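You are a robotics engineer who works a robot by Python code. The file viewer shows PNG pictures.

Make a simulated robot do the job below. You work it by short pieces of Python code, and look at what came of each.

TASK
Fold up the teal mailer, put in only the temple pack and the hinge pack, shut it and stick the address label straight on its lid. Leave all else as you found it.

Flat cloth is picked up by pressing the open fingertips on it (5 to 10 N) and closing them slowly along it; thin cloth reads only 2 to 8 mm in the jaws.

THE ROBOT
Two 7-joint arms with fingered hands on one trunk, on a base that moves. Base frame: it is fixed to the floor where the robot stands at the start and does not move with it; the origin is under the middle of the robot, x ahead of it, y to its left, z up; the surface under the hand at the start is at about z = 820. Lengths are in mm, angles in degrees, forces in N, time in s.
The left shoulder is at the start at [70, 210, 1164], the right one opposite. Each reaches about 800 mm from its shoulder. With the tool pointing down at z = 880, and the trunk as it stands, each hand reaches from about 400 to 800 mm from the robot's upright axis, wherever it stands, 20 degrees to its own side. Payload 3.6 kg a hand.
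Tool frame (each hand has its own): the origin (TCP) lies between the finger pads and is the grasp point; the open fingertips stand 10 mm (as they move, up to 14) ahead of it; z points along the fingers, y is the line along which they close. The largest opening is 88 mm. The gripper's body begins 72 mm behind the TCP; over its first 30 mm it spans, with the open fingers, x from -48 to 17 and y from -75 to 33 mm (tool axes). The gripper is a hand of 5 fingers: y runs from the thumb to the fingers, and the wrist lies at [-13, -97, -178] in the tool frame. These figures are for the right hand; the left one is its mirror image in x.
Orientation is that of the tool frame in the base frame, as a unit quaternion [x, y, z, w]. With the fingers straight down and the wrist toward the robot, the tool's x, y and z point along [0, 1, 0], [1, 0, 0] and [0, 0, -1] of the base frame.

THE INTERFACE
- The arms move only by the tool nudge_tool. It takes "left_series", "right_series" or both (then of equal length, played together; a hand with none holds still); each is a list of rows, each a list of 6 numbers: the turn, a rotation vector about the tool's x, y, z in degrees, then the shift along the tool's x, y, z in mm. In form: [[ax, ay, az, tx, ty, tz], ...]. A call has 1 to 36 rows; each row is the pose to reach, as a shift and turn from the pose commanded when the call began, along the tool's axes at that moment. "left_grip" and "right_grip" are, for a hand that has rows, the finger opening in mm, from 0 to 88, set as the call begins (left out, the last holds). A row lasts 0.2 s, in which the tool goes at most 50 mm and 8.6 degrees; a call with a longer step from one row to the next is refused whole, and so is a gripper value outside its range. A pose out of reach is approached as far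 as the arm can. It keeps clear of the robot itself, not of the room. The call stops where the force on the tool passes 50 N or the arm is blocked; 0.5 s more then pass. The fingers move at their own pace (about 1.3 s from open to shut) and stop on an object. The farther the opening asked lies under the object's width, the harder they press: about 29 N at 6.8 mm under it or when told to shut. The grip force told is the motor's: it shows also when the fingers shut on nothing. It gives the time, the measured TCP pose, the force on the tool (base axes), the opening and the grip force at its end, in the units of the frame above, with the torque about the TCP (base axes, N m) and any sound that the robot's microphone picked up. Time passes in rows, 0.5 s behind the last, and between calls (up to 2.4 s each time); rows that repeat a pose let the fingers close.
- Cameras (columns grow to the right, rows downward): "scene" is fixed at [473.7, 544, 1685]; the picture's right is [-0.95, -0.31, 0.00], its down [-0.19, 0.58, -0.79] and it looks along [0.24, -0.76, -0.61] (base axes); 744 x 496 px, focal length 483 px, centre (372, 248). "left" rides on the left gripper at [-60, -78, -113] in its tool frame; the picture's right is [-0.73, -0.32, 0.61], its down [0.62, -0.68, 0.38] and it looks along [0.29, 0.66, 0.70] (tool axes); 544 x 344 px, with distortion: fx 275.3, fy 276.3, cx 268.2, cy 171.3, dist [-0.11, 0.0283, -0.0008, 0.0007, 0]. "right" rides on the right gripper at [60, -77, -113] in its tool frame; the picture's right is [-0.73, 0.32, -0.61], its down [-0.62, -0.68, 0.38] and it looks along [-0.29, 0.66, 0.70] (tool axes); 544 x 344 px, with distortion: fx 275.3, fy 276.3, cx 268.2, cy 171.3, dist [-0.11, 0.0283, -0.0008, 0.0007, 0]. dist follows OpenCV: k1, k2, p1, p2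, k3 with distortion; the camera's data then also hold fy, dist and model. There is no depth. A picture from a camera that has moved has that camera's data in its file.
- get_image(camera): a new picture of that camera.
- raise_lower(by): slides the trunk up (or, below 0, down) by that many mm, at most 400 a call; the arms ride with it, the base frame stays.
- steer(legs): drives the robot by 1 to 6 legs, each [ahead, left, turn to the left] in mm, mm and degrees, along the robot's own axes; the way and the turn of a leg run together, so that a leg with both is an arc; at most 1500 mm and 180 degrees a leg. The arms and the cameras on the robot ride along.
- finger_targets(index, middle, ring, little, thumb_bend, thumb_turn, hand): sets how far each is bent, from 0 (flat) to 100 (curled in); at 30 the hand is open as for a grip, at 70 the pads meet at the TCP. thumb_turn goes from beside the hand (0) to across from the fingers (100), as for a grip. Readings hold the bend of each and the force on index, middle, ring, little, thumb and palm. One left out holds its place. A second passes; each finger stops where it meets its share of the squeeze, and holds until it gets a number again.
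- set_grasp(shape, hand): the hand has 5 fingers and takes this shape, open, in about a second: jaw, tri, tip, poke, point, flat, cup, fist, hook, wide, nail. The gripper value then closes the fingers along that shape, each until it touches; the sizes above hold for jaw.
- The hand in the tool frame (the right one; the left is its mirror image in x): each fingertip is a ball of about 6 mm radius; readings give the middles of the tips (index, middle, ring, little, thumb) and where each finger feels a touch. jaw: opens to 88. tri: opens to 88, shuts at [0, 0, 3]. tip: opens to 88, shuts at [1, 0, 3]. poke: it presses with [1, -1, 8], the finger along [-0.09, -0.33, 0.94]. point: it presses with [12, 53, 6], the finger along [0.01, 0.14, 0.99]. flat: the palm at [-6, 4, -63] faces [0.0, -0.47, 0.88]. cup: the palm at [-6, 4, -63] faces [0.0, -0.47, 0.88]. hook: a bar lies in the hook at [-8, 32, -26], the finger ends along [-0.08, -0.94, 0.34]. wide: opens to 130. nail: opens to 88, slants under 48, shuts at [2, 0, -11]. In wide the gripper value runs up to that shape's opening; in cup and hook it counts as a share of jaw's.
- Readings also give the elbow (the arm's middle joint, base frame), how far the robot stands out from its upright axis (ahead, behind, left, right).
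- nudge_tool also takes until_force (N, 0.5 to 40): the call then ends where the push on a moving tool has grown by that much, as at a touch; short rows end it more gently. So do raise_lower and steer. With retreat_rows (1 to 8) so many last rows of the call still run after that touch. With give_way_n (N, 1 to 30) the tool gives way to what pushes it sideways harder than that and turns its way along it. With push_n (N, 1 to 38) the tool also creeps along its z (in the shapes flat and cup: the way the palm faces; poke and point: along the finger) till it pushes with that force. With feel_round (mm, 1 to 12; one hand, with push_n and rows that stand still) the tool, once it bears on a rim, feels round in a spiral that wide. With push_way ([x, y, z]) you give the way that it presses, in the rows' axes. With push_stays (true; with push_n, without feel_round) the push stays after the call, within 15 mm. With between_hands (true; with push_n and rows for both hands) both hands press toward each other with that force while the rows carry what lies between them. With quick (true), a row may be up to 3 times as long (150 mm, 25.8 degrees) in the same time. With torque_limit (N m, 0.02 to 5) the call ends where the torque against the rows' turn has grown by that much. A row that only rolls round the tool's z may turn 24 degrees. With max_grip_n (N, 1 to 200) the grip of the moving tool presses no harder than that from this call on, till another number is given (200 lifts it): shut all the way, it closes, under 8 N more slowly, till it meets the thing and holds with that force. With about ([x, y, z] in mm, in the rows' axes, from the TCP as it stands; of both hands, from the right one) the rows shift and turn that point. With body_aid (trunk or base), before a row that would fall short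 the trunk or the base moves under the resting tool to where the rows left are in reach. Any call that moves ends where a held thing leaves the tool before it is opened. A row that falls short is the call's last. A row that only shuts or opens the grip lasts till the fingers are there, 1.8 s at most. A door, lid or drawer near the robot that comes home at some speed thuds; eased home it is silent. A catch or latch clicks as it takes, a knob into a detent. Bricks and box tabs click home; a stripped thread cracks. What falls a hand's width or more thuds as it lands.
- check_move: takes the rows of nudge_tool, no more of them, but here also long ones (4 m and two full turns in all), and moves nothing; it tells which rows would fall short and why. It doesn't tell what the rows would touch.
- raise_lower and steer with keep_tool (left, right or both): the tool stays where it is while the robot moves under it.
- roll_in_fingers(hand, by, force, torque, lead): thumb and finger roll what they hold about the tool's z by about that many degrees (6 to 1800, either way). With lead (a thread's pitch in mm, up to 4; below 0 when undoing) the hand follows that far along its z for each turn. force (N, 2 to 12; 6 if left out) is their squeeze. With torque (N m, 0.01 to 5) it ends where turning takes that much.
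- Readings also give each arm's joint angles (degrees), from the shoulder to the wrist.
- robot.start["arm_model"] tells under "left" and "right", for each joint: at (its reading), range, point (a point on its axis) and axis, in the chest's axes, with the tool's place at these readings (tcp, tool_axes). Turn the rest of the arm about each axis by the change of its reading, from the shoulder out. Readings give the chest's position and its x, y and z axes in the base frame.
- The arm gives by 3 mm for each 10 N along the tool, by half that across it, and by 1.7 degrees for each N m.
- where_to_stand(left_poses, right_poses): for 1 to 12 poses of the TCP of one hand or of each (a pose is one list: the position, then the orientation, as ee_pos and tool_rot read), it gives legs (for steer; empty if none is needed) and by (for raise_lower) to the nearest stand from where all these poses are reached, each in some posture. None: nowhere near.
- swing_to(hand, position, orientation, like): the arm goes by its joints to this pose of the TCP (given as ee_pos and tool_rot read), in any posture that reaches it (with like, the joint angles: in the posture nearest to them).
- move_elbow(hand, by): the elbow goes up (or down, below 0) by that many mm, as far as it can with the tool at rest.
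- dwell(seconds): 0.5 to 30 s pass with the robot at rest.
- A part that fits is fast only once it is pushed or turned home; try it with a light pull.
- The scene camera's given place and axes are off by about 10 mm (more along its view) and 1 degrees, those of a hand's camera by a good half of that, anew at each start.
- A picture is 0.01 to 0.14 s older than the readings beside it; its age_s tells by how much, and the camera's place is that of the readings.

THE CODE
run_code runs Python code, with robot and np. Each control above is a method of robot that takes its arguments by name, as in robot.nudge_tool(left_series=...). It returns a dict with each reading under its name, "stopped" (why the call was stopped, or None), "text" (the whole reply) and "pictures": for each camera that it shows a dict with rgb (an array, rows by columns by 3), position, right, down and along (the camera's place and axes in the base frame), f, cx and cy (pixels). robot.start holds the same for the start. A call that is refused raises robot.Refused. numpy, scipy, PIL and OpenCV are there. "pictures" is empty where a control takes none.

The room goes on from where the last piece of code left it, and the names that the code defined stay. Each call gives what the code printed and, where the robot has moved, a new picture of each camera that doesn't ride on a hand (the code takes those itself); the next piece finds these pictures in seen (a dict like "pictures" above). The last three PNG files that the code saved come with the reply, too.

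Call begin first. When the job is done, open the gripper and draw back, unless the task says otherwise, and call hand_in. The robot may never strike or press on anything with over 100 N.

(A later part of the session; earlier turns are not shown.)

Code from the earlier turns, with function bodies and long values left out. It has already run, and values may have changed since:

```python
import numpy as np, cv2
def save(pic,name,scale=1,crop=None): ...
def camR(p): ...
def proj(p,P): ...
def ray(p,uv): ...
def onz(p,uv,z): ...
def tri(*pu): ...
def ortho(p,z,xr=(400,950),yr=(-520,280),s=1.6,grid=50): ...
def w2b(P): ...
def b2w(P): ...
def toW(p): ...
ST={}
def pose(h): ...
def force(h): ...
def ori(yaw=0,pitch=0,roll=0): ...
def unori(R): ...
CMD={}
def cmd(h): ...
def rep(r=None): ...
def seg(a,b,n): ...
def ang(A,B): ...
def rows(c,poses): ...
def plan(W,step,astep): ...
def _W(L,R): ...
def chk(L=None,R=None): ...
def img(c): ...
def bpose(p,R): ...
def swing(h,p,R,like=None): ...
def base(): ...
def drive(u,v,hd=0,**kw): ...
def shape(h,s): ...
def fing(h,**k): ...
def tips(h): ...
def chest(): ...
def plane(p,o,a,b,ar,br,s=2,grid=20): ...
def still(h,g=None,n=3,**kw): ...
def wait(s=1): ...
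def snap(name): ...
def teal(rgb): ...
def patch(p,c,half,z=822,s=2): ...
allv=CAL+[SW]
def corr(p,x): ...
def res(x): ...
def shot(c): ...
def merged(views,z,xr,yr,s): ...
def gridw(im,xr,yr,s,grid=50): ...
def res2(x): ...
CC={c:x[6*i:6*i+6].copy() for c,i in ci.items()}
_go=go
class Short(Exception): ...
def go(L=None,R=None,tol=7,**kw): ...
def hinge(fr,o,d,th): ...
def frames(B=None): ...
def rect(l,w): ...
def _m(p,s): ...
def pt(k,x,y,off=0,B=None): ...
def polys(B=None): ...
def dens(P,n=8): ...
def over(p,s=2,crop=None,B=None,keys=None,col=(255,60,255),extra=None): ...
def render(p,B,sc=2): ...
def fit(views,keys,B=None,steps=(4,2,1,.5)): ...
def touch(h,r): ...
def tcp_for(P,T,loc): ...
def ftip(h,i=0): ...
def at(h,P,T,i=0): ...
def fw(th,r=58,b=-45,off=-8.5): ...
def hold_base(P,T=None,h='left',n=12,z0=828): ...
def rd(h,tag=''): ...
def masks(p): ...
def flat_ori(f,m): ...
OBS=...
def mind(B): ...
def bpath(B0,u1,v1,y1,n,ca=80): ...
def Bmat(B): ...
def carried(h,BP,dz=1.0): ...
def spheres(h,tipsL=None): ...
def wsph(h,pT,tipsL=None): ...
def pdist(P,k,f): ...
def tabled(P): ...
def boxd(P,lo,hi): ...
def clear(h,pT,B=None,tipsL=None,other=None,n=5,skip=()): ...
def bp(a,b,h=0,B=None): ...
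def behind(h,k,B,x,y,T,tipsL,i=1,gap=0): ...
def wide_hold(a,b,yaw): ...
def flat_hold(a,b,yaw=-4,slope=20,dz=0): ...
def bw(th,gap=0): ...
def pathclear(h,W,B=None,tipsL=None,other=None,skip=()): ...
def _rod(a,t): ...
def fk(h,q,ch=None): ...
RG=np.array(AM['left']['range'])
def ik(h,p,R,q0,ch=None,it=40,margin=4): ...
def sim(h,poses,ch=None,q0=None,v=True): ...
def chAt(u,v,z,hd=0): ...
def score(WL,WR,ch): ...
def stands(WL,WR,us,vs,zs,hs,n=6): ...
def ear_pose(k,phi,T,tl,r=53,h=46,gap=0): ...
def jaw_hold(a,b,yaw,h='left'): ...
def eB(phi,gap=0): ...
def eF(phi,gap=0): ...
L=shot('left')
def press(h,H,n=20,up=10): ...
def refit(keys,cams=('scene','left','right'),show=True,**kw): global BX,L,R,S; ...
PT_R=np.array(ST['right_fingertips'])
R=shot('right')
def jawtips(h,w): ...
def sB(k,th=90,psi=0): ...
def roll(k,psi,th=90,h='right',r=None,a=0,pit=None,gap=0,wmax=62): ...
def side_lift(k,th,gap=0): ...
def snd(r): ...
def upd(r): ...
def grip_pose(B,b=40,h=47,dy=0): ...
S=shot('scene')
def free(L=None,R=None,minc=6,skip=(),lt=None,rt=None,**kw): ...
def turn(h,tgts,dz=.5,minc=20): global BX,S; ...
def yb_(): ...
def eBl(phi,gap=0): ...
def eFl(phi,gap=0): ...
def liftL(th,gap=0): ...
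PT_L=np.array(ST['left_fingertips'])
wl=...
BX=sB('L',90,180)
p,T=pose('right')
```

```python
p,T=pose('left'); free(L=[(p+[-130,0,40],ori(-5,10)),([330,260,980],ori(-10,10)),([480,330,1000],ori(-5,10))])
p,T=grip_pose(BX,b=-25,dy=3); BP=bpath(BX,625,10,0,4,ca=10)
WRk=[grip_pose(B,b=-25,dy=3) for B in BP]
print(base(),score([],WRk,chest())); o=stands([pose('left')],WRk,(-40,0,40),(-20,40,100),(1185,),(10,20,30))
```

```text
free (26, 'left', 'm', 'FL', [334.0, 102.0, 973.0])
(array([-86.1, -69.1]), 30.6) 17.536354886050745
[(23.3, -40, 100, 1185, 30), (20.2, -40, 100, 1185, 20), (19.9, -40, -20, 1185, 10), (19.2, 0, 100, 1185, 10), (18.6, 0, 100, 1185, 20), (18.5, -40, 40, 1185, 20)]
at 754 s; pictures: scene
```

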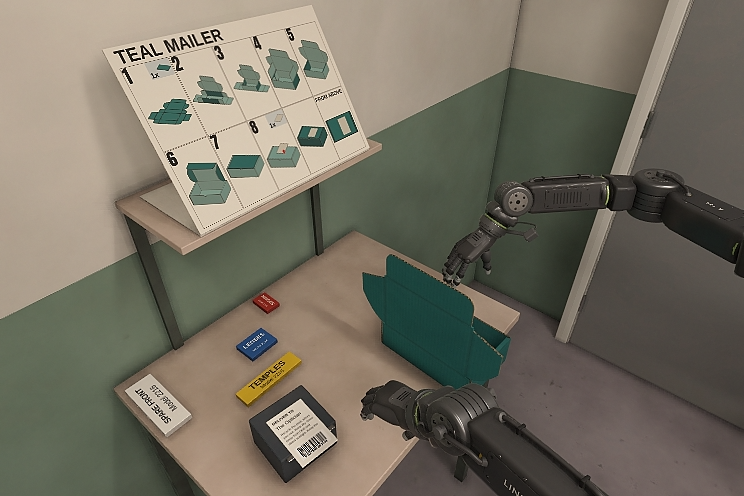

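```python
refit(['u','v','yaw'],show=False)
p,T=grip_pose(BX,b=-25,dy=3); chk(R=[(p+[0,0,65],T),(p,T)]+[grip_pose(B,b=-25,dy=3) for B in bpath(BX,625,10,0,4,ca=10)])
free(R=[(p+[0,0,65],T)],rg=50,rt=jawtips('right',50)); free(R=(p,T),step=15,hold=1)
r=still('right',0,n=5); refit(['u','v','yaw'],('scene',),show=False)
turn('right',[(600,20,65),(615,15,35),(625,10,12),(625,10,0)],dz=1)
```

```text
fit {'u': 579.5, 'v': 25.5, 'yaw': 88.4} 3310
every row is in reach
right fingertips at the last pose, as now bent (base frame): [[543.0, -251.0, 865.0], [539.0, -264.0, 865.0], [533.0, -278.0, 868.0], [526.0, -288.0, 884.0], [448.0, -220.0, 867.0]]
free (41, 'right', 'mT', 'F', [602.0, -59.0, 938.0])
free (23, 'right', 'tT', 'F', [603.0, -52.0, 896.0])
fit {'u': 590.0, 'v': 27.5, 'yaw': 82.0} 2356
clear 173 125
fit {'u': np.float64(597.0), 'v': np.float64(20.0), 'yaw': np.float64(65.0)} 2362
clear 125 121
fit {'u': np.float64(614.5), 'v': np.float64(12.0), 'yaw': np.float64(35.8)} 2213
clear 122 125
fit {'u': np.float64(623.0), 'v': np.float64(11.0), 'yaw': np.float64(12.2)} 2301
clear 116 125
fit {'u': np.float64(624.5), 'v': np.float64(12.0), 'yaw': np.float64(0.8)} 2345
L p[480.7, 328.0, 1000.1] o[-5.2, 9.8, 0.1] F[0.3, 1.6, 0.1] w45.0 ff[0.1, 0.0, 0.0, 0.1, 0.0, 0.0] j[92, 25, -99, 69, 85, -36, 12]
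R p[550.0, -14.4, 868.5] o[8.5, -0.2, -0.0] F[-0.2, -0.6, 0.3] w0.0 ff[16.8, 6.3, 6.1, 0.1, 29.3, 0.0] j[69, 53, -86, 99, 38, -69, 80]
at 771 s; pictures: scene, a.png
```

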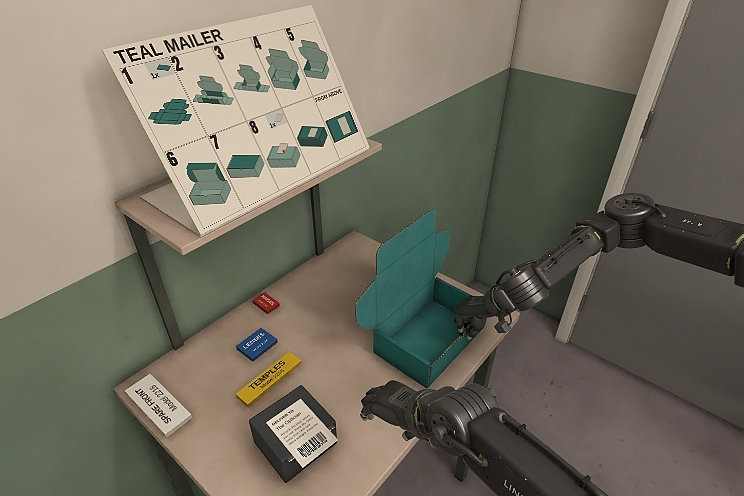

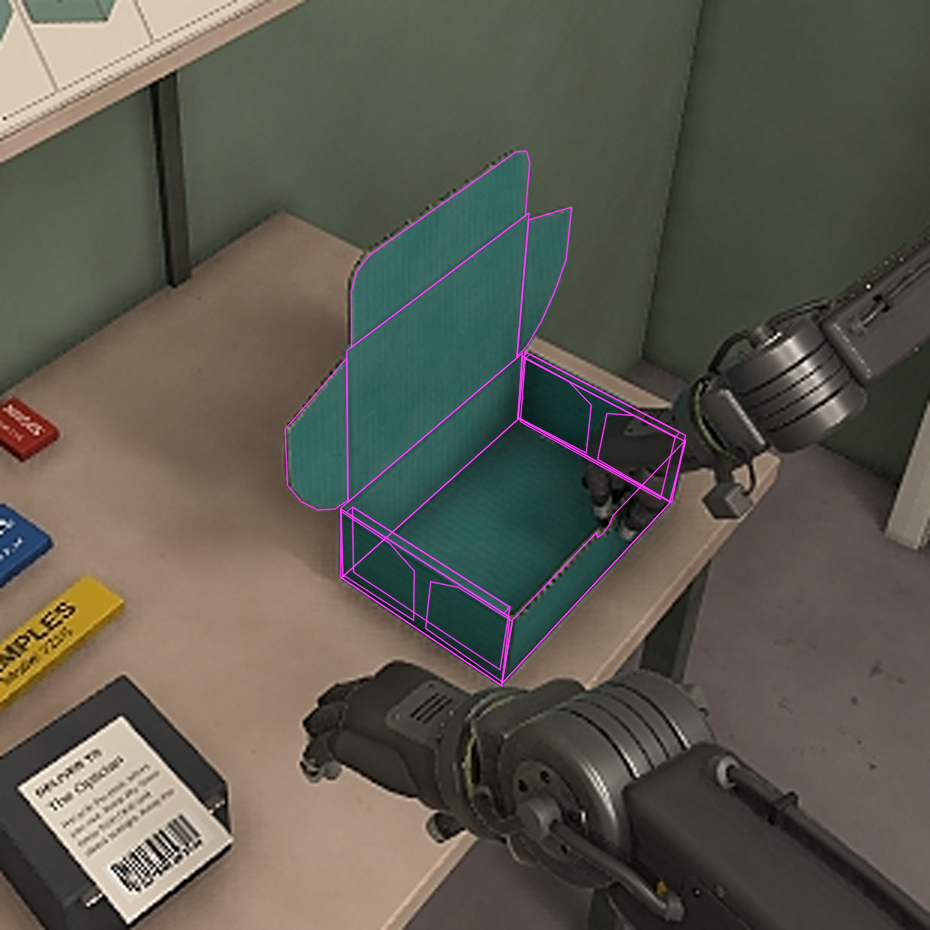

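```python
still('right',10,n=3); still('right',45,n=5)
p,T=pose('right'); free(R=(p+[0,0,75],T),step=15,minc=3)
free(R=([560,-110,960],ori(40,5)),L=([560,300,1000],ori(-15,10)))
drive(60,20,0,keep_tool='both')
free(R=([570,-60,935],ori(40,8)),L=([570,240,960],ori(-35,8)))
refit(['u','v','yaw','B','LID']); save(R,'r.png',2)
```

```text
free (19, 'right', 'tT', 'F', [550.0, -15.0, 897.0])
free (49, 'right', 'tT', 'F', [553.0, -25.0, 948.0])
L p[552.0, 301.5, 1001.7] o[-14.6, 10.5, 0.1] F[0.1, 0.0, 0.5] w45.0 ff[0.0, 0.0, 0.1, 0.0, 0.0, 0.1] j[95, 81, -101, 125, 56, -45, 43]
R p[553.8, -112.0, 960.0] o[40.4, 5.0, -0.3] F[-0.2, 0.5, 0.8] w44.4 ff[0.1, 0.0, 0.1, 0.0, 0.0, 0.1] j[77, 57, -86, 119, 61, -49, 29]
base (array([54.1, 15.9]), 0.10000000000000142)
free (27, 'right', 'tT', 'F', [570.0, -60.0, 935.0])
fit {'u': 624.0, 'v': 9.5, 'yaw': 0.8, 'B': 88.0, 'LID': 1.0} 4703
at 785 s; pictures: scene, a.png, l.png, r.png
```

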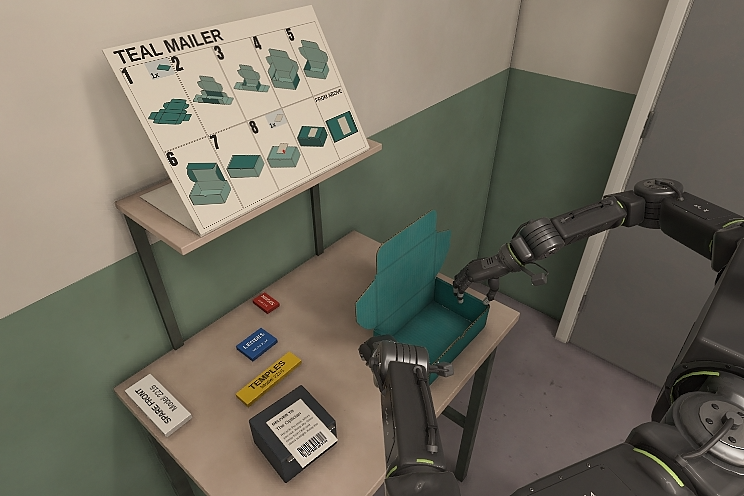

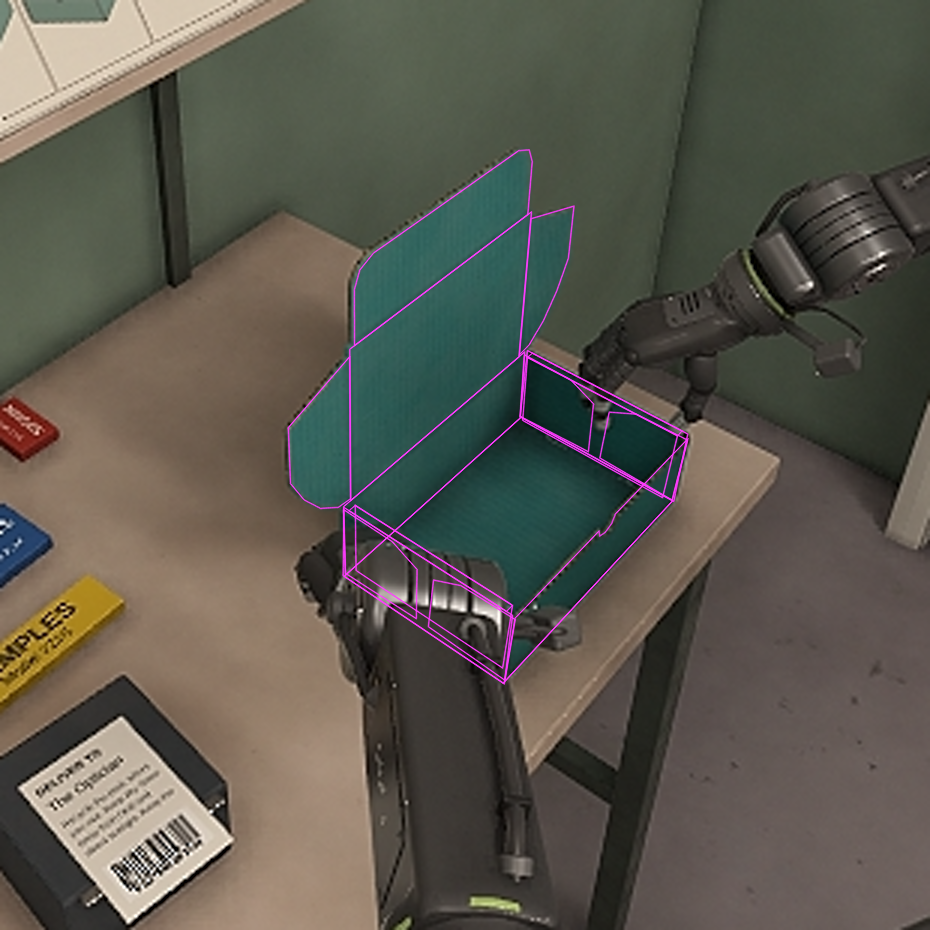

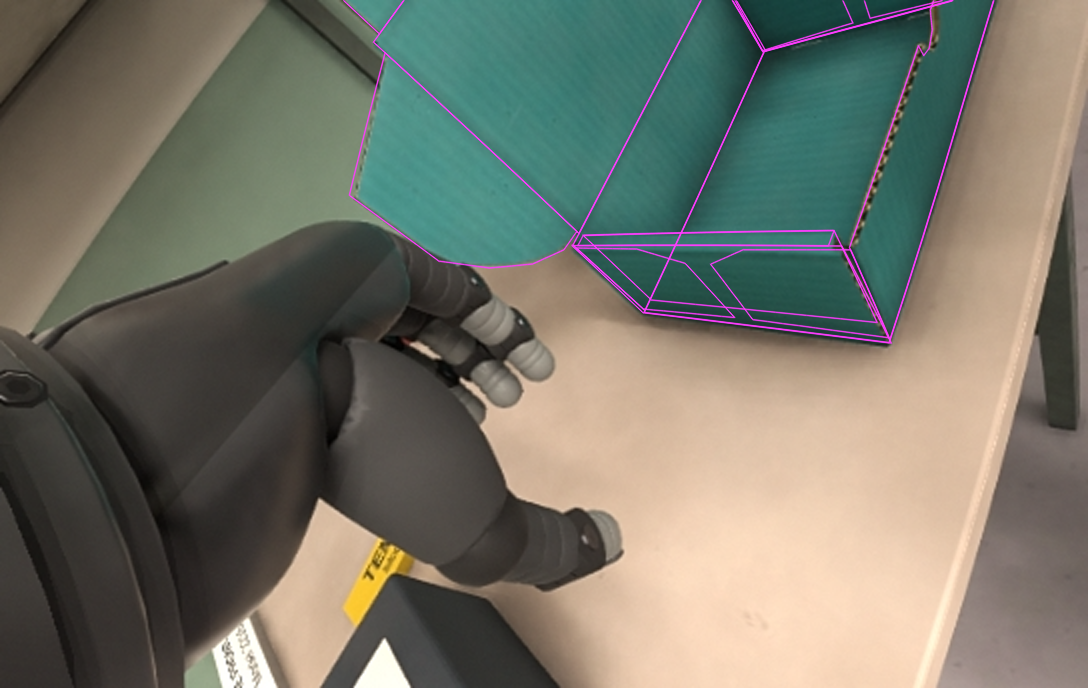

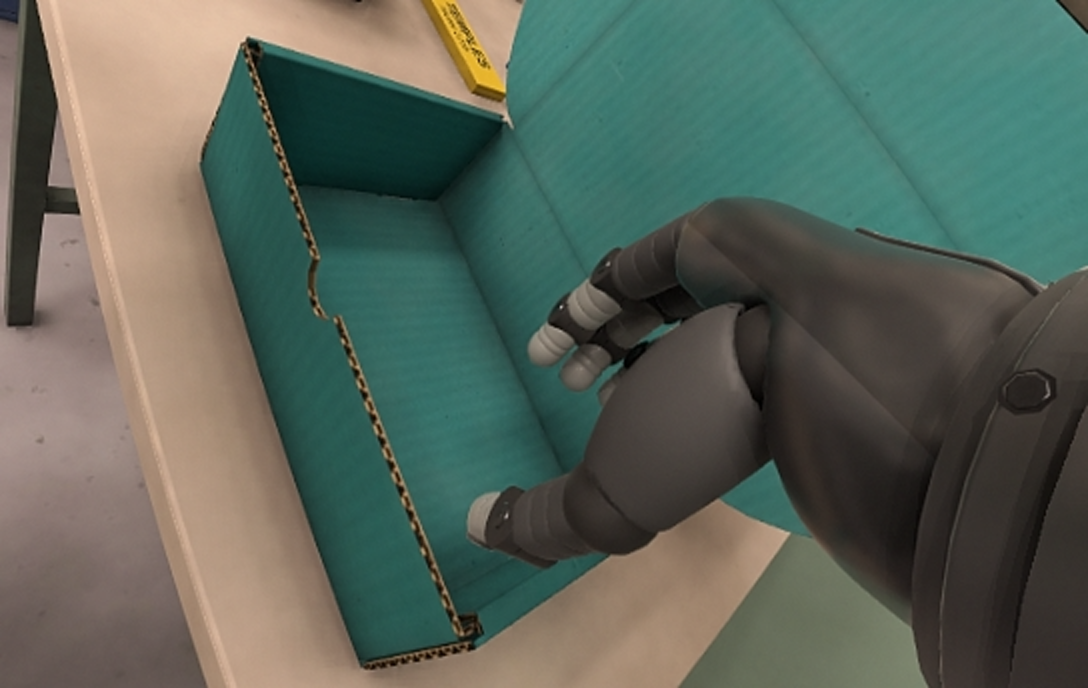

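```python
CV=[corr(p,CC[p['cam']]) for p in allv]
def cub(x):
    u,v,yaw,l,w,h=x[:6]; z0=x[6] if len(x)>6 else 819.7; t=np.radians(yaw); e1=np.array([np.cos(t),np.sin(t),0]); e2=np.array([-np.sin(t),np.cos(t),0])
    return np.array([[u,v,z0]+a*l/2*e1+b*w/2*e2+[0,0,c*h] for c in(0,1) for a,b in((-1,-1),(1,-1),(1,1),(-1,1))])
def cmask(p,kind):
    a=p['rgb'].astype(np.float32); r,g,b=a[...,0],a[...,1],a[...,2]
    m={'y':(r>b*2.0)&(g>b*1.6)&(r>60),'r':(r>g*1.9)&(r>b*1.9)&(r>50),'b':(b>r*1.6)&(b>g*1.15)&(b>50)}[kind].astype(np.uint8)
    m=cv2.morphologyEx(m,cv2.MORPH_CLOSE,np.ones((3,3)))
    bg=((r>110)&(r<g*1.35)&(r>b*1.1)&(r<b*1.6))|((g>r*1.2)&(g>b*.95))
    return m>0,bg
def cubfit(views,kind,x0,keys=range(6),steps=(4,2,1,.5,.25)):
    x=np.array(x0,float); D=[]
    for p in views:
        uv=proj(p,cub(x)); H,Wd=p['rgb'].shape[:2]; lo=np.maximum(uv.min(0).astype(int)-14,0); hi=np.minimum(uv.max(0).astype(int)+14,[Wd,H])
        d=cub(x).mean(0)-p['position']
        if (hi-lo).min()<10 or d@p['along']/np.linalg.norm(d)<.6: continue
        m,bg=cmask(p,kind); m=m[lo[1]:hi[1],lo[0]:hi[0]]; bg=bg[lo[1]:hi[1],lo[0]:hi[0]].copy()
        if m.sum()<30: continue
        hull=np.zeros(m.shape,np.uint8); cv2.fillConvexPoly(hull,cv2.convexHull(np.argwhere(m)[:,::-1].astype(np.int32)),1); bg&=cv2.erode(hull,np.ones((3,3)))==0
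        D.append((p,lo,m,bg))
    def cost(x):
        c=0
        for p,lo,m,bg in D:
            im=np.zeros((m.shape[0]*4,m.shape[1]*4),np.uint8); q=((proj(p,cub(x))-lo+.5)*4-.5)
            cv2.fillConvexPoly(im,cv2.convexHull(np.round(q*16).astype(np.int32)),255,cv2.LINE_8,4); f=cv2.resize(im,m.shape[::-1],interpolation=cv2.INTER_AREA)/255.
            c+=(m*(1-f)).sum()+(bg*f).sum()
        return c
    c=cost(x)
    for st in steps:
        for it in range(25):
            imp=False
            moves=[np.eye(len(x))[k] for k in keys]+([np.eye(len(x))[0]*.5*s+np.eye(len(x))[k] for s in(1,-1) for k in(3,4,5)]+[np.eye(len(x))[1]*.5*s+np.eye(len(x))[k] for s in(1,-1) for k in(3,4,5)] if 5 in keys else [])
            for mvv in moves:
                for sg in(1,-1):
                    x2=x+sg*st*mvv; c2=cost(x2)
                    if c2<c: x,c,imp=x2,c2,True;break
            if not imp: break
    print(kind,len(D),x.round(1),round(c)); return x
def drawcub(p,x,s=4,pad=25):
    uv=proj(p,cub(x)); H,Wd=p['rgb'].shape[:2]; c=uv.mean(0).astype(int); lo=np.clip(c-[60,45],0,[Wd-120,H-90])
    im=cv2.resize(np.ascontiguousarray(p['rgb'][lo[1]:lo[1]+90,lo[0]:lo[0]+120]),None,fx=s,fy=s,interpolation=cv2.INTER_CUBIC); q=((uv-lo+.5)*s-.5).round().astype(int)
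    for i,j in[(0,1),(1,2),(2,3),(3,0),(4,5),(5,6),(6,7),(7,4),(0,4),(1,5),(2,6),(3,7)]: cv2.line(im,tuple(q[i].tolist()),tuple(q[j].tolist()),(0,255,255),1)
    return im
TP=cubfit(CV+[S,R],'y',[815,333,0,38,150,14]); HP=cubfit(CV+[S],'r',[1005,192,0,55,40,13]); LP=cubfit(CV+[S],'b',[912,293,2,55,75,14])
save(np.vstack([np.hstack([drawcub(p,TP,3) for p in(CV[6],CV[7],CV[10])]),np.hstack([drawcub(p,HP,3) for p in(CV[6],CV[2],CV[10])])]),'a.png')
```

```text
y 10 [814.8 335.6   1.5  39.5 150.2  14. ] 204
r 9 [1006.2  194.    -0.2   57.    39.2   13.8] 53
b 9 [912.5 294.6   2.8  53.   73.   14.2] 85
at 785 s; pictures: a.png
```

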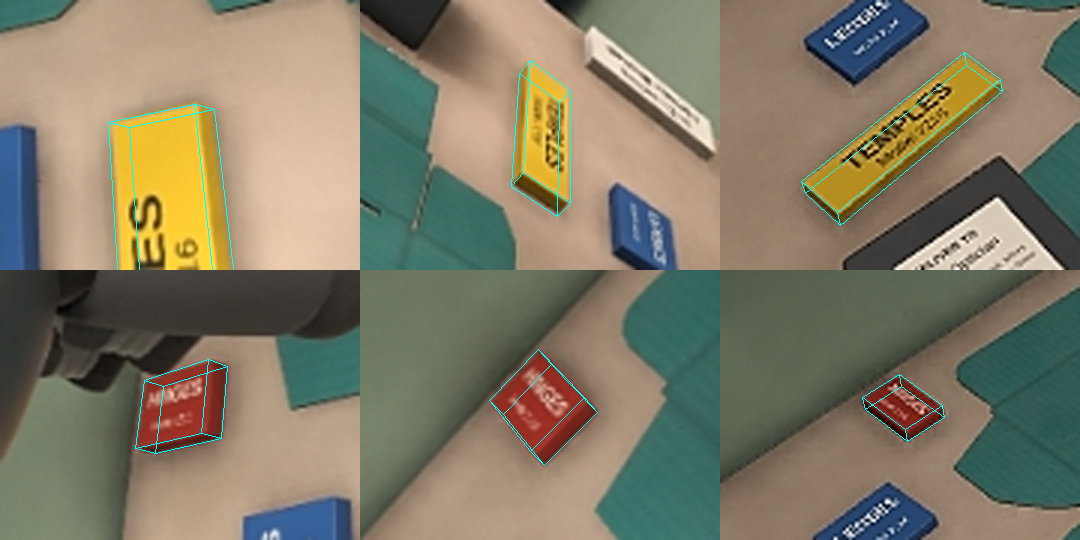

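```python
import inspect
refit([])
save(S,'s.png',2)
rep()
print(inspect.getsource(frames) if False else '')
for k,v in frames(BX).items():
    if k in('B','LID','T','FL','FR','F'): print(k,[np.round(x,2).tolist() for x in v])
print(PT_L,PT_R)
print(ori(0,0).round(2), ori(0,30).round(2), ori(30,0).round(2), ori(0,0,30).round(2))
print(ST.keys())
```

```text
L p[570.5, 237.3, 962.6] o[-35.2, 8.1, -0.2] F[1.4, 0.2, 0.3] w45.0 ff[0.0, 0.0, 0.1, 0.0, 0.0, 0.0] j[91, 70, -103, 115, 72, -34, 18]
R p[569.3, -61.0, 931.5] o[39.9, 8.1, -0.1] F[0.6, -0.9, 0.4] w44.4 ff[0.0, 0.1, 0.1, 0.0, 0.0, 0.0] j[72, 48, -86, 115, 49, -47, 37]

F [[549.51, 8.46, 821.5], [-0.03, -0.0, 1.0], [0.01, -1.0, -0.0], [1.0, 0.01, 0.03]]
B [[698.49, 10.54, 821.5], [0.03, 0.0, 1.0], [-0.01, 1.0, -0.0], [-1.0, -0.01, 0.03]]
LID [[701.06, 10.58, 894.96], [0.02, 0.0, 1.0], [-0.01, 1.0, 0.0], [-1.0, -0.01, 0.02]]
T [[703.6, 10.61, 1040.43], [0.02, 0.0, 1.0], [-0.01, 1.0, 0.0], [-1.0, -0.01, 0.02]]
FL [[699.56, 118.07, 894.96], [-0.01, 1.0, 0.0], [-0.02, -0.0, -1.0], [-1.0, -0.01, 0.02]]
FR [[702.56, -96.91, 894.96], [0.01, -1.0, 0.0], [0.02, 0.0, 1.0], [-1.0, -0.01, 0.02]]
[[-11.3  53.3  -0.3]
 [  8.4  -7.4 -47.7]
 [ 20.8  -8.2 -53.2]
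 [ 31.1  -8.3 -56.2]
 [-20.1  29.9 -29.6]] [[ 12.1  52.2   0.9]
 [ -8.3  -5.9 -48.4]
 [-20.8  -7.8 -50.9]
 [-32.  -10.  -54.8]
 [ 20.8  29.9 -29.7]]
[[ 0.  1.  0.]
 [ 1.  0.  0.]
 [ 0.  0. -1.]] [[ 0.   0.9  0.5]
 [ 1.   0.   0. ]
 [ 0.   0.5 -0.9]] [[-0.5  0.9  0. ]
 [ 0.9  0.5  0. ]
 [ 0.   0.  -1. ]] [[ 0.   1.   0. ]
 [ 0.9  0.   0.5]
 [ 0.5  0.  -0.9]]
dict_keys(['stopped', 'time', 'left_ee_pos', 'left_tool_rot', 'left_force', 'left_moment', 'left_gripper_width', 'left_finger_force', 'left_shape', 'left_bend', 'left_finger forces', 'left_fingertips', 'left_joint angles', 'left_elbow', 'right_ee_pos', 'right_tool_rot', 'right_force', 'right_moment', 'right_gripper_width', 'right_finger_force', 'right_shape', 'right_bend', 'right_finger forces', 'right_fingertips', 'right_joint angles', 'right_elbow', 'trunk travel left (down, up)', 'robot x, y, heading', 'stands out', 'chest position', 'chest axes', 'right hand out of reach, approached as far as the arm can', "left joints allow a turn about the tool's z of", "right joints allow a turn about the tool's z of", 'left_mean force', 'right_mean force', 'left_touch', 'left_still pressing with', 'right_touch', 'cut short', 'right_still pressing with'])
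at 785 s; pictures: l.png, r.png, s.png
```

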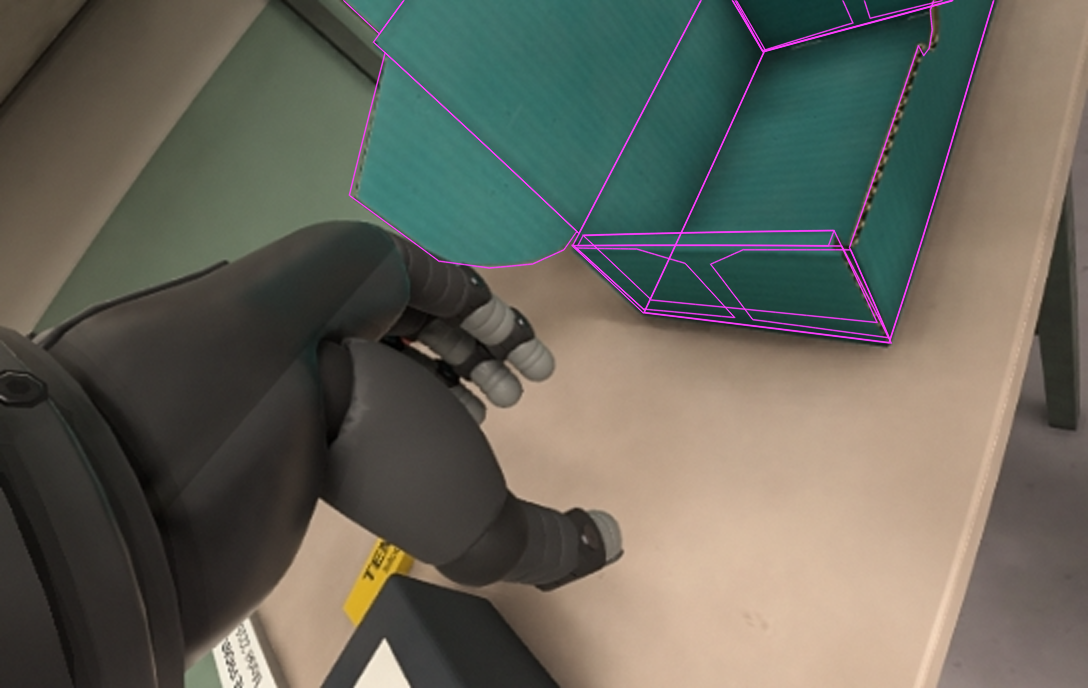

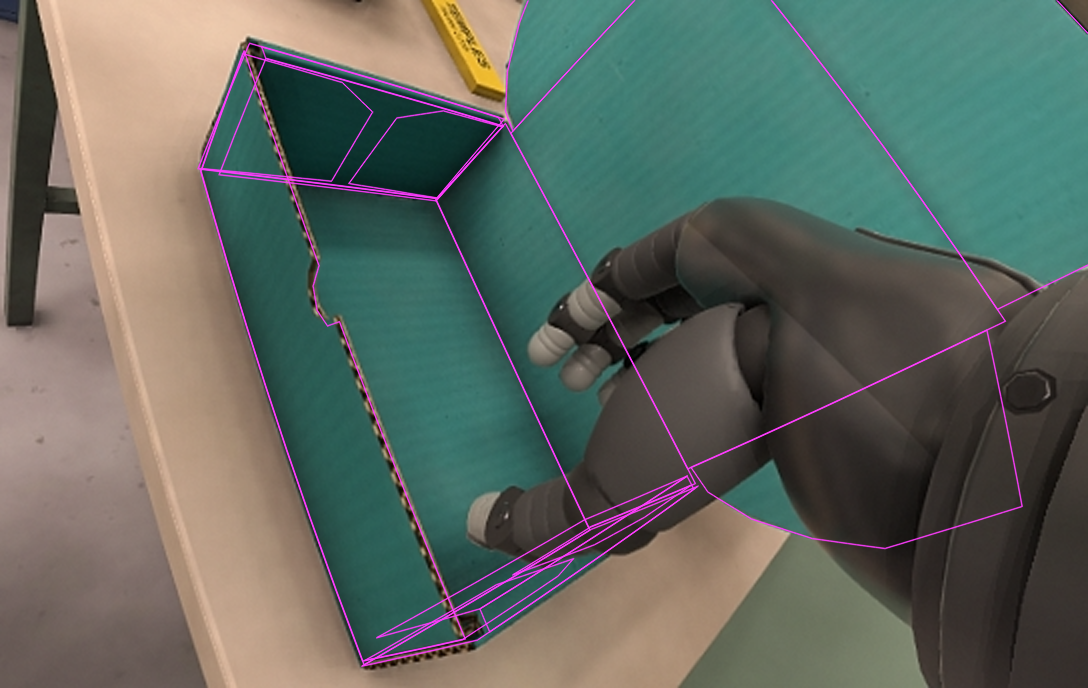

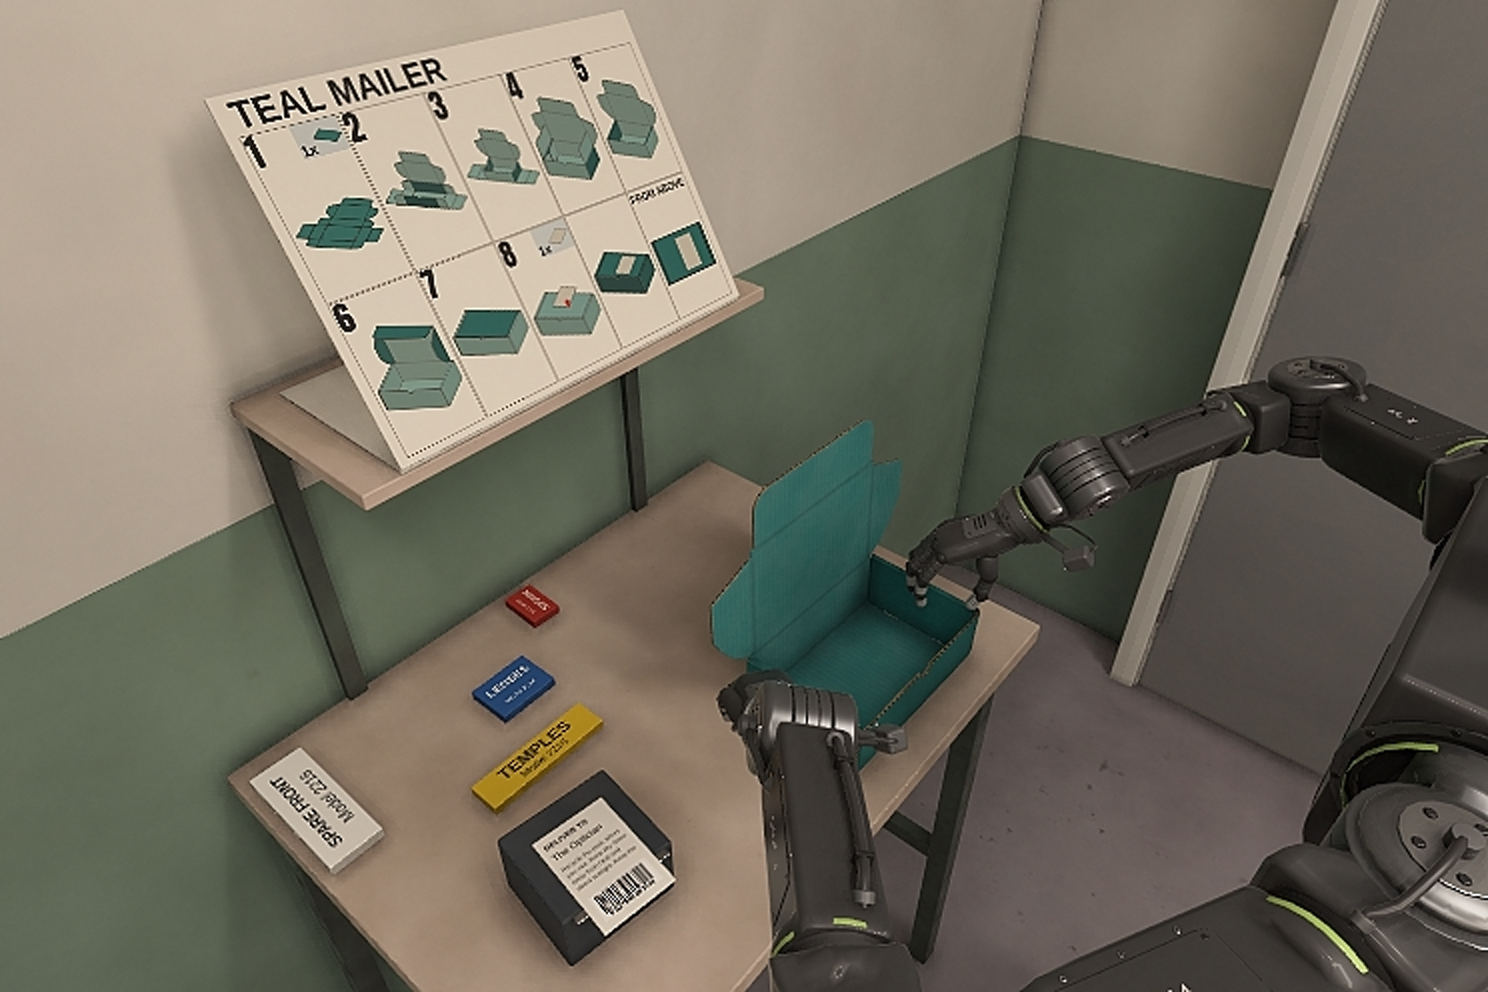

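```python
print(tips('left'), TP, HP)
print(OBS)
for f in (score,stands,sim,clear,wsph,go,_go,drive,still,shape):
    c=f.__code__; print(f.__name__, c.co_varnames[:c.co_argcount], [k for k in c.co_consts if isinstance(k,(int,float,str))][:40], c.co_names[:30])
gT=lambda pit,h=11:(np.array([TP[0],TP[1]-4,819.7+h]),ori(TP[2],pit))
gH=lambda pit,yaw=0,h=11:(np.array([HP[0],HP[1]-3,819.7+h]),ori(yaw,pit))
for pit in (0,5,10,15): print(pit, clear('left',gT(pit),BX,jawtips('left',56),None,4))
for pit in (0,10,20):
    print('H pitch',pit); stands([gH(pit)],[],[230,260],[0,60,120,180],[1085,1135,1185],[-20,0],4)
```

```text
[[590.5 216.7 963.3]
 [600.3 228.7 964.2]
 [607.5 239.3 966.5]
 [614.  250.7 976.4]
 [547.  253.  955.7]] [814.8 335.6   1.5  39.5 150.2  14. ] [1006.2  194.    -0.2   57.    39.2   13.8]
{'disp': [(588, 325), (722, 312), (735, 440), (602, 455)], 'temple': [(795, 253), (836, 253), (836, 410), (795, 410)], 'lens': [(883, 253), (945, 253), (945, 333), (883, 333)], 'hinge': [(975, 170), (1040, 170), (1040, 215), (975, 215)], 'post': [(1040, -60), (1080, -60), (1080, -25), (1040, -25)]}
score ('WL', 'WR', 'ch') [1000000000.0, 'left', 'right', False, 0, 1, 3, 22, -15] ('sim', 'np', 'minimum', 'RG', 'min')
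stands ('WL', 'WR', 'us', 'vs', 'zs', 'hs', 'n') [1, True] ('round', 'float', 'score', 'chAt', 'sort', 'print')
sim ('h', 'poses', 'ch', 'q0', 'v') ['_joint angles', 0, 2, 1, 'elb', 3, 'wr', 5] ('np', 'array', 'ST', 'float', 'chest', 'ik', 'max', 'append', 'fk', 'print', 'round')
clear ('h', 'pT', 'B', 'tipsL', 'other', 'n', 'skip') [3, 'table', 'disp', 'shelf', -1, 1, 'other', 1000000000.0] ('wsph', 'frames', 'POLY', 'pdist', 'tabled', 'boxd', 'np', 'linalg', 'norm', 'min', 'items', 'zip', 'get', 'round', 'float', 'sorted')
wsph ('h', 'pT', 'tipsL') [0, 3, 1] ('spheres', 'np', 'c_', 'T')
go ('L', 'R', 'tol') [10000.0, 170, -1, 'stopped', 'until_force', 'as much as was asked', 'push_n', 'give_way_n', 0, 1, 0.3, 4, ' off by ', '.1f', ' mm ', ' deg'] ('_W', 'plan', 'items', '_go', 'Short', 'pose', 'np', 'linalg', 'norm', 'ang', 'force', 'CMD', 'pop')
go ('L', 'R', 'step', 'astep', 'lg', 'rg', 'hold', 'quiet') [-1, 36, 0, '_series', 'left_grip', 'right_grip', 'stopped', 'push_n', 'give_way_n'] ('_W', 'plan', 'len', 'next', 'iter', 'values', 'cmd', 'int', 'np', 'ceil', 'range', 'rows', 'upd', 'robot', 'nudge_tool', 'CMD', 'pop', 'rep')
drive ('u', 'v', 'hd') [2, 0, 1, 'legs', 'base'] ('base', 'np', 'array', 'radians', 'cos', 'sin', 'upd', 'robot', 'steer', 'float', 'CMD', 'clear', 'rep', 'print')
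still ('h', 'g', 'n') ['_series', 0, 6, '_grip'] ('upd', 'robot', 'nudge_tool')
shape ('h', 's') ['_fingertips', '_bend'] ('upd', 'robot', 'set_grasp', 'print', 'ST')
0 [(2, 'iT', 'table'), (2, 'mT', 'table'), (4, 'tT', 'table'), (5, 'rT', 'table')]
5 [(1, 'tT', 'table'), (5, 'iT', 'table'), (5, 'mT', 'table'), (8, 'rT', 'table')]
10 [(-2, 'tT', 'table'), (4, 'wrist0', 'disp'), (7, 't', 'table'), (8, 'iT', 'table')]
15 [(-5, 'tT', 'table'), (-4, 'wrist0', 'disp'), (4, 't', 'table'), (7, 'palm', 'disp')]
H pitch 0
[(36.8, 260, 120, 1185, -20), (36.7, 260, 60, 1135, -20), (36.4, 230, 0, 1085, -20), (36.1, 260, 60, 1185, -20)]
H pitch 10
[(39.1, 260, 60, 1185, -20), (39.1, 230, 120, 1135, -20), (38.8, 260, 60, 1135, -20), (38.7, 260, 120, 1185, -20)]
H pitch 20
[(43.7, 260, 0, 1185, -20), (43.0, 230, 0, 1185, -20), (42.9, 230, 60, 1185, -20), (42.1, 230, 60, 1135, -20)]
at 785 s; pictures: none, as the robot has not moved
```

```python
print(clear('left',gT(0),BX,jawtips('left',56),None,9))
pT=lambda a,pit=0,h=11.5,b=-4:(bp(a,b,h),ori(BX['yaw'],pit))
for a in (12,18,24,28):
    for pit in (0,-4): print(a,pit,clear('left',pT(a,pit),BX,jawtips('left',50),None,5,skip=('base','table')))
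pH=lambda a,b,yaw,pit=0,h=11.5:(bp(a,b,h),ori(yaw,pit))
for a,b,yaw in ((-28,0,-90),(-28,-20,-90),(-28,-20,-80),(-26,-30,-70)): print(a,b,yaw,clear('left',pH(a,b,yaw),BX,jawtips('left',68),None,5,skip=('base','table')))
up=lambda P,d:(P[0]+np.array([0,0,d]),P[1])
print('temple'); stands([up(gT(0),110),gT(0),up(pT(10),100),pT(20)],[],[100,160,220],[60,120,180,240],[1135,1185,1235],[-20,0],5)
print('hinge'); stands([up(gH(0),100),gH(0)],[],[230,255],[100,160,220,280],[1135,1185],[-30,-15,0],8)
print('hinge place'); stands([up(pH(-28,-10,-90),100),pH(-28,-10,-90)],[],[160,230,255],[100,160,220,280],[1135,1185],[-45,-30,-15],6)
print(ST['stands out'],RG)
```

```text
[(2, 'iT', 'table'), (2, 'mT', 'table'), (4, 'tT', 'table'), (5, 'rT', 'table'), (11, 'i', 'table'), (11, 'm', 'table'), (14, 'r', 'table'), (14, 't', 'table'), (19, 'lT', 'table')]
12 0 [(9, 'm', 'B'), (12, 'r', 'B'), (14, 'i', 'B'), (17, 'l', 'B'), (21, 'm', 'LID')]
12 -4 [(7, 'm', 'B'), (10, 'r', 'B'), (12, 'i', 'B'), (14, 'l', 'B'), (20, 'm', 'LID')]
18 0 [(3, 'm', 'B'), (6, 'r', 'B'), (8, 'i', 'B'), (11, 'l', 'B'), (16, 'm', 'LID')]
18 -4 [(1, 'm', 'B'), (4, 'r', 'B'), (6, 'i', 'B'), (8, 'l', 'B'), (15, 'm', 'LID')]
24 0 [(-3, 'm', 'B'), (0, 'r', 'B'), (2, 'i', 'B'), (5, 'l', 'B'), (11, 'm', 'LID')]
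24 -4 [(-5, 'm', 'B'), (-2, 'r', 'B'), (0, 'i', 'B'), (2, 'l', 'B'), (11, 'lT', 'B')]
28 0 [(-7, 'm', 'B'), (-4, 'r', 'B'), (-2, 'i', 'B'), (1, 'l', 'B'), (8, 'lT', 'B')]
28 -4 [(-9, 'm', 'B'), (-6, 'r', 'B'), (-4, 'i', 'B'), (-2, 'l', 'B'), (7, 'lT', 'B')]
-28 0 -90 [(30, 't', 'F'), (32, 'wrist0', 'S2L'), (32, 'wrist0', 'S3L'), (33, 'i', 'F'), (35, 'iT', 'F')]
-28 -20 -90 [(28, 'm', 'S3R'), (30, 't', 'F'), (32, 'r', 'S3R'), (33, 'i', 'F'), (34, 'i', 'S3R')]
-28 -20 -80 [(25, 't', 'F'), (30, 'm', 'S3R'), (34, 'i', 'S3R'), (34, 'tT', 'F'), (36, 'palm', 'F')]
-26 -30 -70 [(21, 't', 'F'), (24, 'm', 'S3R'), (25, 'i', 'S3R'), (30, 'tT', 'F'), (32, 'iT', 'S3R')]
temple
[(11.3, 100, 60, 1185, 0), (11.1, 220, 60, 1135, 0), (10.4, 100, 60, 1135, 0), (10.1, 160, 60, 1135, 0), (9.5, 100, 120, 1185, 0)]
hinge
[(32.0, 230, 100, 1185, -30), (29.3, 255, 100, 1185, -30), (29.0, 230, 160, 1185, -30), (27.4, 255, 100, 1185, -15), (27.3, 255, 100, 1135, -15), (26.9, 230, 220, 1185, -30), (26.5, 230, 100, 1135, -30), (26.3, 255, 160, 1185, -30)]
hinge place
[(33.9, 160, 220, 1135, -15), (33.7, 230, 280, 1135, -30), (33.3, 255, 220, 1135, -15), (32.8, 255, 280, 1185, -30), (32.4, 230, 220, 1135, -15), (32.1, 255, 280, 1135, -30)]
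[571.0, 267.0, 558.0, 483.0] [[ -66.  170.]
 [ -23.  147.]
 [-147.  147.]
 [   2.  144.]
 [-164.  164.]
 [ -81.   81.]
 [-172.  172.]]
at 785 s; pictures: none, as the robot has not moved
```

```python
for a in (-4,2,8,12): print(a,clear('left',pT(a,0),BX,jawtips('left',50),None,5,skip=('base','table')))
print('pick'); stands([up(gT(0),110),gT(0)],[],[60,120,180],[60,120,180,240],[1135,1185,1235],[-20,0],5)
print('place'); stands([up(pT(0),100),pT(12)],[],[0,60,120],[-120,-60,0,60,120],[1135,1185,1235],[-20,0],8)
print('both'); stands([up(gT(0),110),gT(0),up(pT(0),100),pT(12)],[],[40,80,120],[-60,0,60],[1135,1185],[-10,0,10],5)
print(base(), chest()[0] if isinstance(chest(),tuple) else chest())
```

```text
-4 [(20, 't', 'F'), (22, 'wrist0', 'F'), (25, 'm', 'B'), (28, 'r', 'B'), (30, 'i', 'B')]
2 [(19, 'm', 'B'), (22, 'r', 'B'), (22, 'wrist0', 'F'), (24, 'i', 'B'), (26, 't', 'F')]
8 [(13, 'm', 'B'), (16, 'r', 'B'), (18, 'i', 'B'), (21, 'l', 'B'), (23, 'wrist0', 'F')]
12 [(9, 'm', 'B'), (12, 'r', 'B'), (14, 'i', 'B'), (17, 'l', 'B'), (21, 'm', 'LID')]
pick
[(33.8, 180, 60, 1235, 0), (33.5, 180, 60, 1185, 0), (33.4, 180, 120, 1235, 0), (33.0, 120, 120, 1185, 0), (33.0, 60, 120, 1185, -20)]
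place
[(27.0, 0, -120, 1235, 0), (23.9, 0, -120, 1185, 0), (23.7, 0, -60, 1235, 0), (23.5, 0, -120, 1235, -20), (21.4, 0, 0, 1235, 0), (21.2, 0, -120, 1135, 0), (20.8, 0, -60, 1185, 0), (20.7, 60, -120, 1235, 0)]
both
[(12.8, 80, 60, 1135, 0), (11.7, 120, -60, 1185, 0), (11.7, 80, -60, 1135, -10), (11.2, 120, 60, 1135, 10), (11.2, 120, -60, 1135, 0)]
(array([54. , 15.8]), 0.10000000000000142) [  60.1   14.6 1187.2]
at 785 s; pictures: none, as the robot has not moved
```

```python
PARKR=(np.array([430,-290,1000.]),ori(25,20))
WR=[(np.array([520,-90,985.]),ori(40,12)),PARKR]
WL=[(np.array([575,270,990.]),ori(-20,6))]
sim('right',WR)
free(R=WR); free(L=WL)
drive(80,60,0)
W=[(np.array([700,330,985.]),ori(0,2)),up(gT(2),110)]
sim('left',W)
free(L=W,lg=58,hold=2)
rep(); L=shot('left'); S=shot('scene')
im=over(L); 
save(over(L,2,extra=None),'l.png')
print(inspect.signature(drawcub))
```

```text
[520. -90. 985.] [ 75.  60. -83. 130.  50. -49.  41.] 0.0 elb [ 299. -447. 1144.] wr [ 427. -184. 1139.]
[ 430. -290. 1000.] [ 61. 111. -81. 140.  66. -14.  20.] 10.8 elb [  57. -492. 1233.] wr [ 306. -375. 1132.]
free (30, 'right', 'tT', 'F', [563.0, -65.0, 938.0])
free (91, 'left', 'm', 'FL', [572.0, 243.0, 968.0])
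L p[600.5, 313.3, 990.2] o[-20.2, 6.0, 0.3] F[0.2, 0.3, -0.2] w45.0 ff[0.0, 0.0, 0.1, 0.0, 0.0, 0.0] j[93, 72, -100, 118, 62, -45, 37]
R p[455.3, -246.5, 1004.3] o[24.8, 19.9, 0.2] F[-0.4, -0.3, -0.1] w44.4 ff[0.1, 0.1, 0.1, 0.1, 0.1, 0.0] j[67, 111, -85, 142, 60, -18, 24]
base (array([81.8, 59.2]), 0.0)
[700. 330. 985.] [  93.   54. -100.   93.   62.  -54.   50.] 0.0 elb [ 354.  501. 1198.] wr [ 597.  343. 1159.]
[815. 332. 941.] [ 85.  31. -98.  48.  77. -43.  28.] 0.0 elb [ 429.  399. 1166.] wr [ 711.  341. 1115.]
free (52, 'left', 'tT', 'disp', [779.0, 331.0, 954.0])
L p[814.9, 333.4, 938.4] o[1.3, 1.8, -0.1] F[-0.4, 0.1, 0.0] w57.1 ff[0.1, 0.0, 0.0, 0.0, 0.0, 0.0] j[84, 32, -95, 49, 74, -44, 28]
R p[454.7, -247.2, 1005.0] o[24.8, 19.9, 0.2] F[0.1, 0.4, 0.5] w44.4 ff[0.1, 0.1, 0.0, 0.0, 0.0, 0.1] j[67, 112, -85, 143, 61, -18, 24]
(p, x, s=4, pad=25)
at 794 s; pictures: scene, l.png
```

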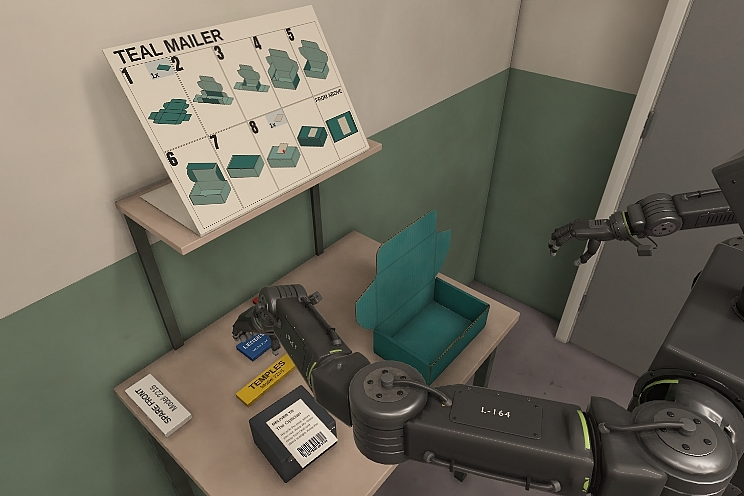

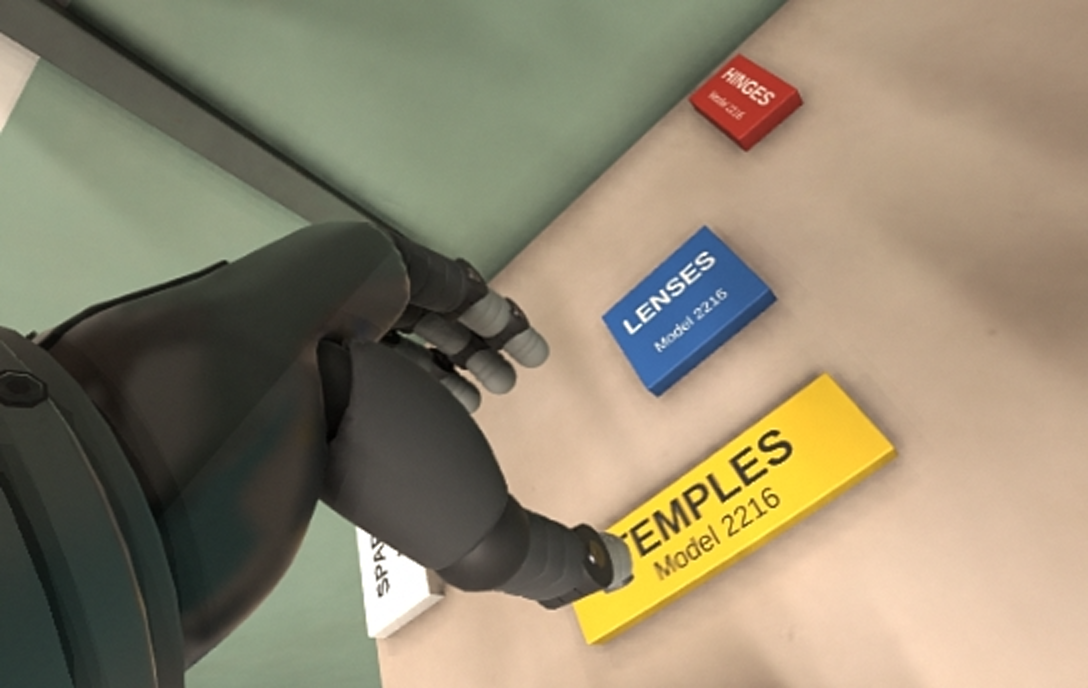

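```python
TP2=cubfit([L,S],'y',TP,keys=[0,1,2]); HP2=cubfit([L],'r',HP,keys=[0,1,2])
print(tips('left')-pose('left')[0])
free(L=up(gT(1.5),30),hold=2,step=20); rep()
L=shot('left'); TP3=cubfit([L],'y',TP,keys=[0,1,2])
save(over(L,2),'l.png'); save(drawcub(L,TP),'b.png')
print(tips('left'))
```

```text
y 2 [813.5 334.6   1.5  39.5 150.2  14. ] 120
r 1 [1004.2  194.5    0.    57.    39.2   13.8] 7
[[ 33.5  -3.9  -2. ]
 [ 34.3  10.2  -1.9]
 [ 34.7  23.6   1. ]
 [ 35.8  37.6  11.9]
 [-36.6  -0.9  -4.3]]
free (26, 'left', 't', 'disp', [815.0, 332.0, 870.0])
L p[813.2, 329.8, 861.0] o[1.8, 1.6, -0.1] F[-0.3, 0.5, -0.4] w57.1 ff[0.0, 0.0, 0.0, 0.1, 0.0, 0.1] j[76, 26, -96, 40, 75, -36, 26]
R p[455.1, -247.5, 1004.8] o[24.8, 19.9, 0.4] F[0.2, -0.6, 0.5] w44.4 ff[0.0, 0.0, 0.1, 0.0, 0.0, 0.0] j[67, 112, -85, 143, 61, -18, 24]
y 1 [813.5 336.4   1.5  39.5 150.2  14. ] 137
[[846.7 326.1 858.8]
 [847.3 340.2 858.9]
 [847.6 353.7 861.8]
 [848.7 367.6 872.8]
 [776.6 328.5 856.9]]
at 796 s; pictures: scene, l.png, b.png
```

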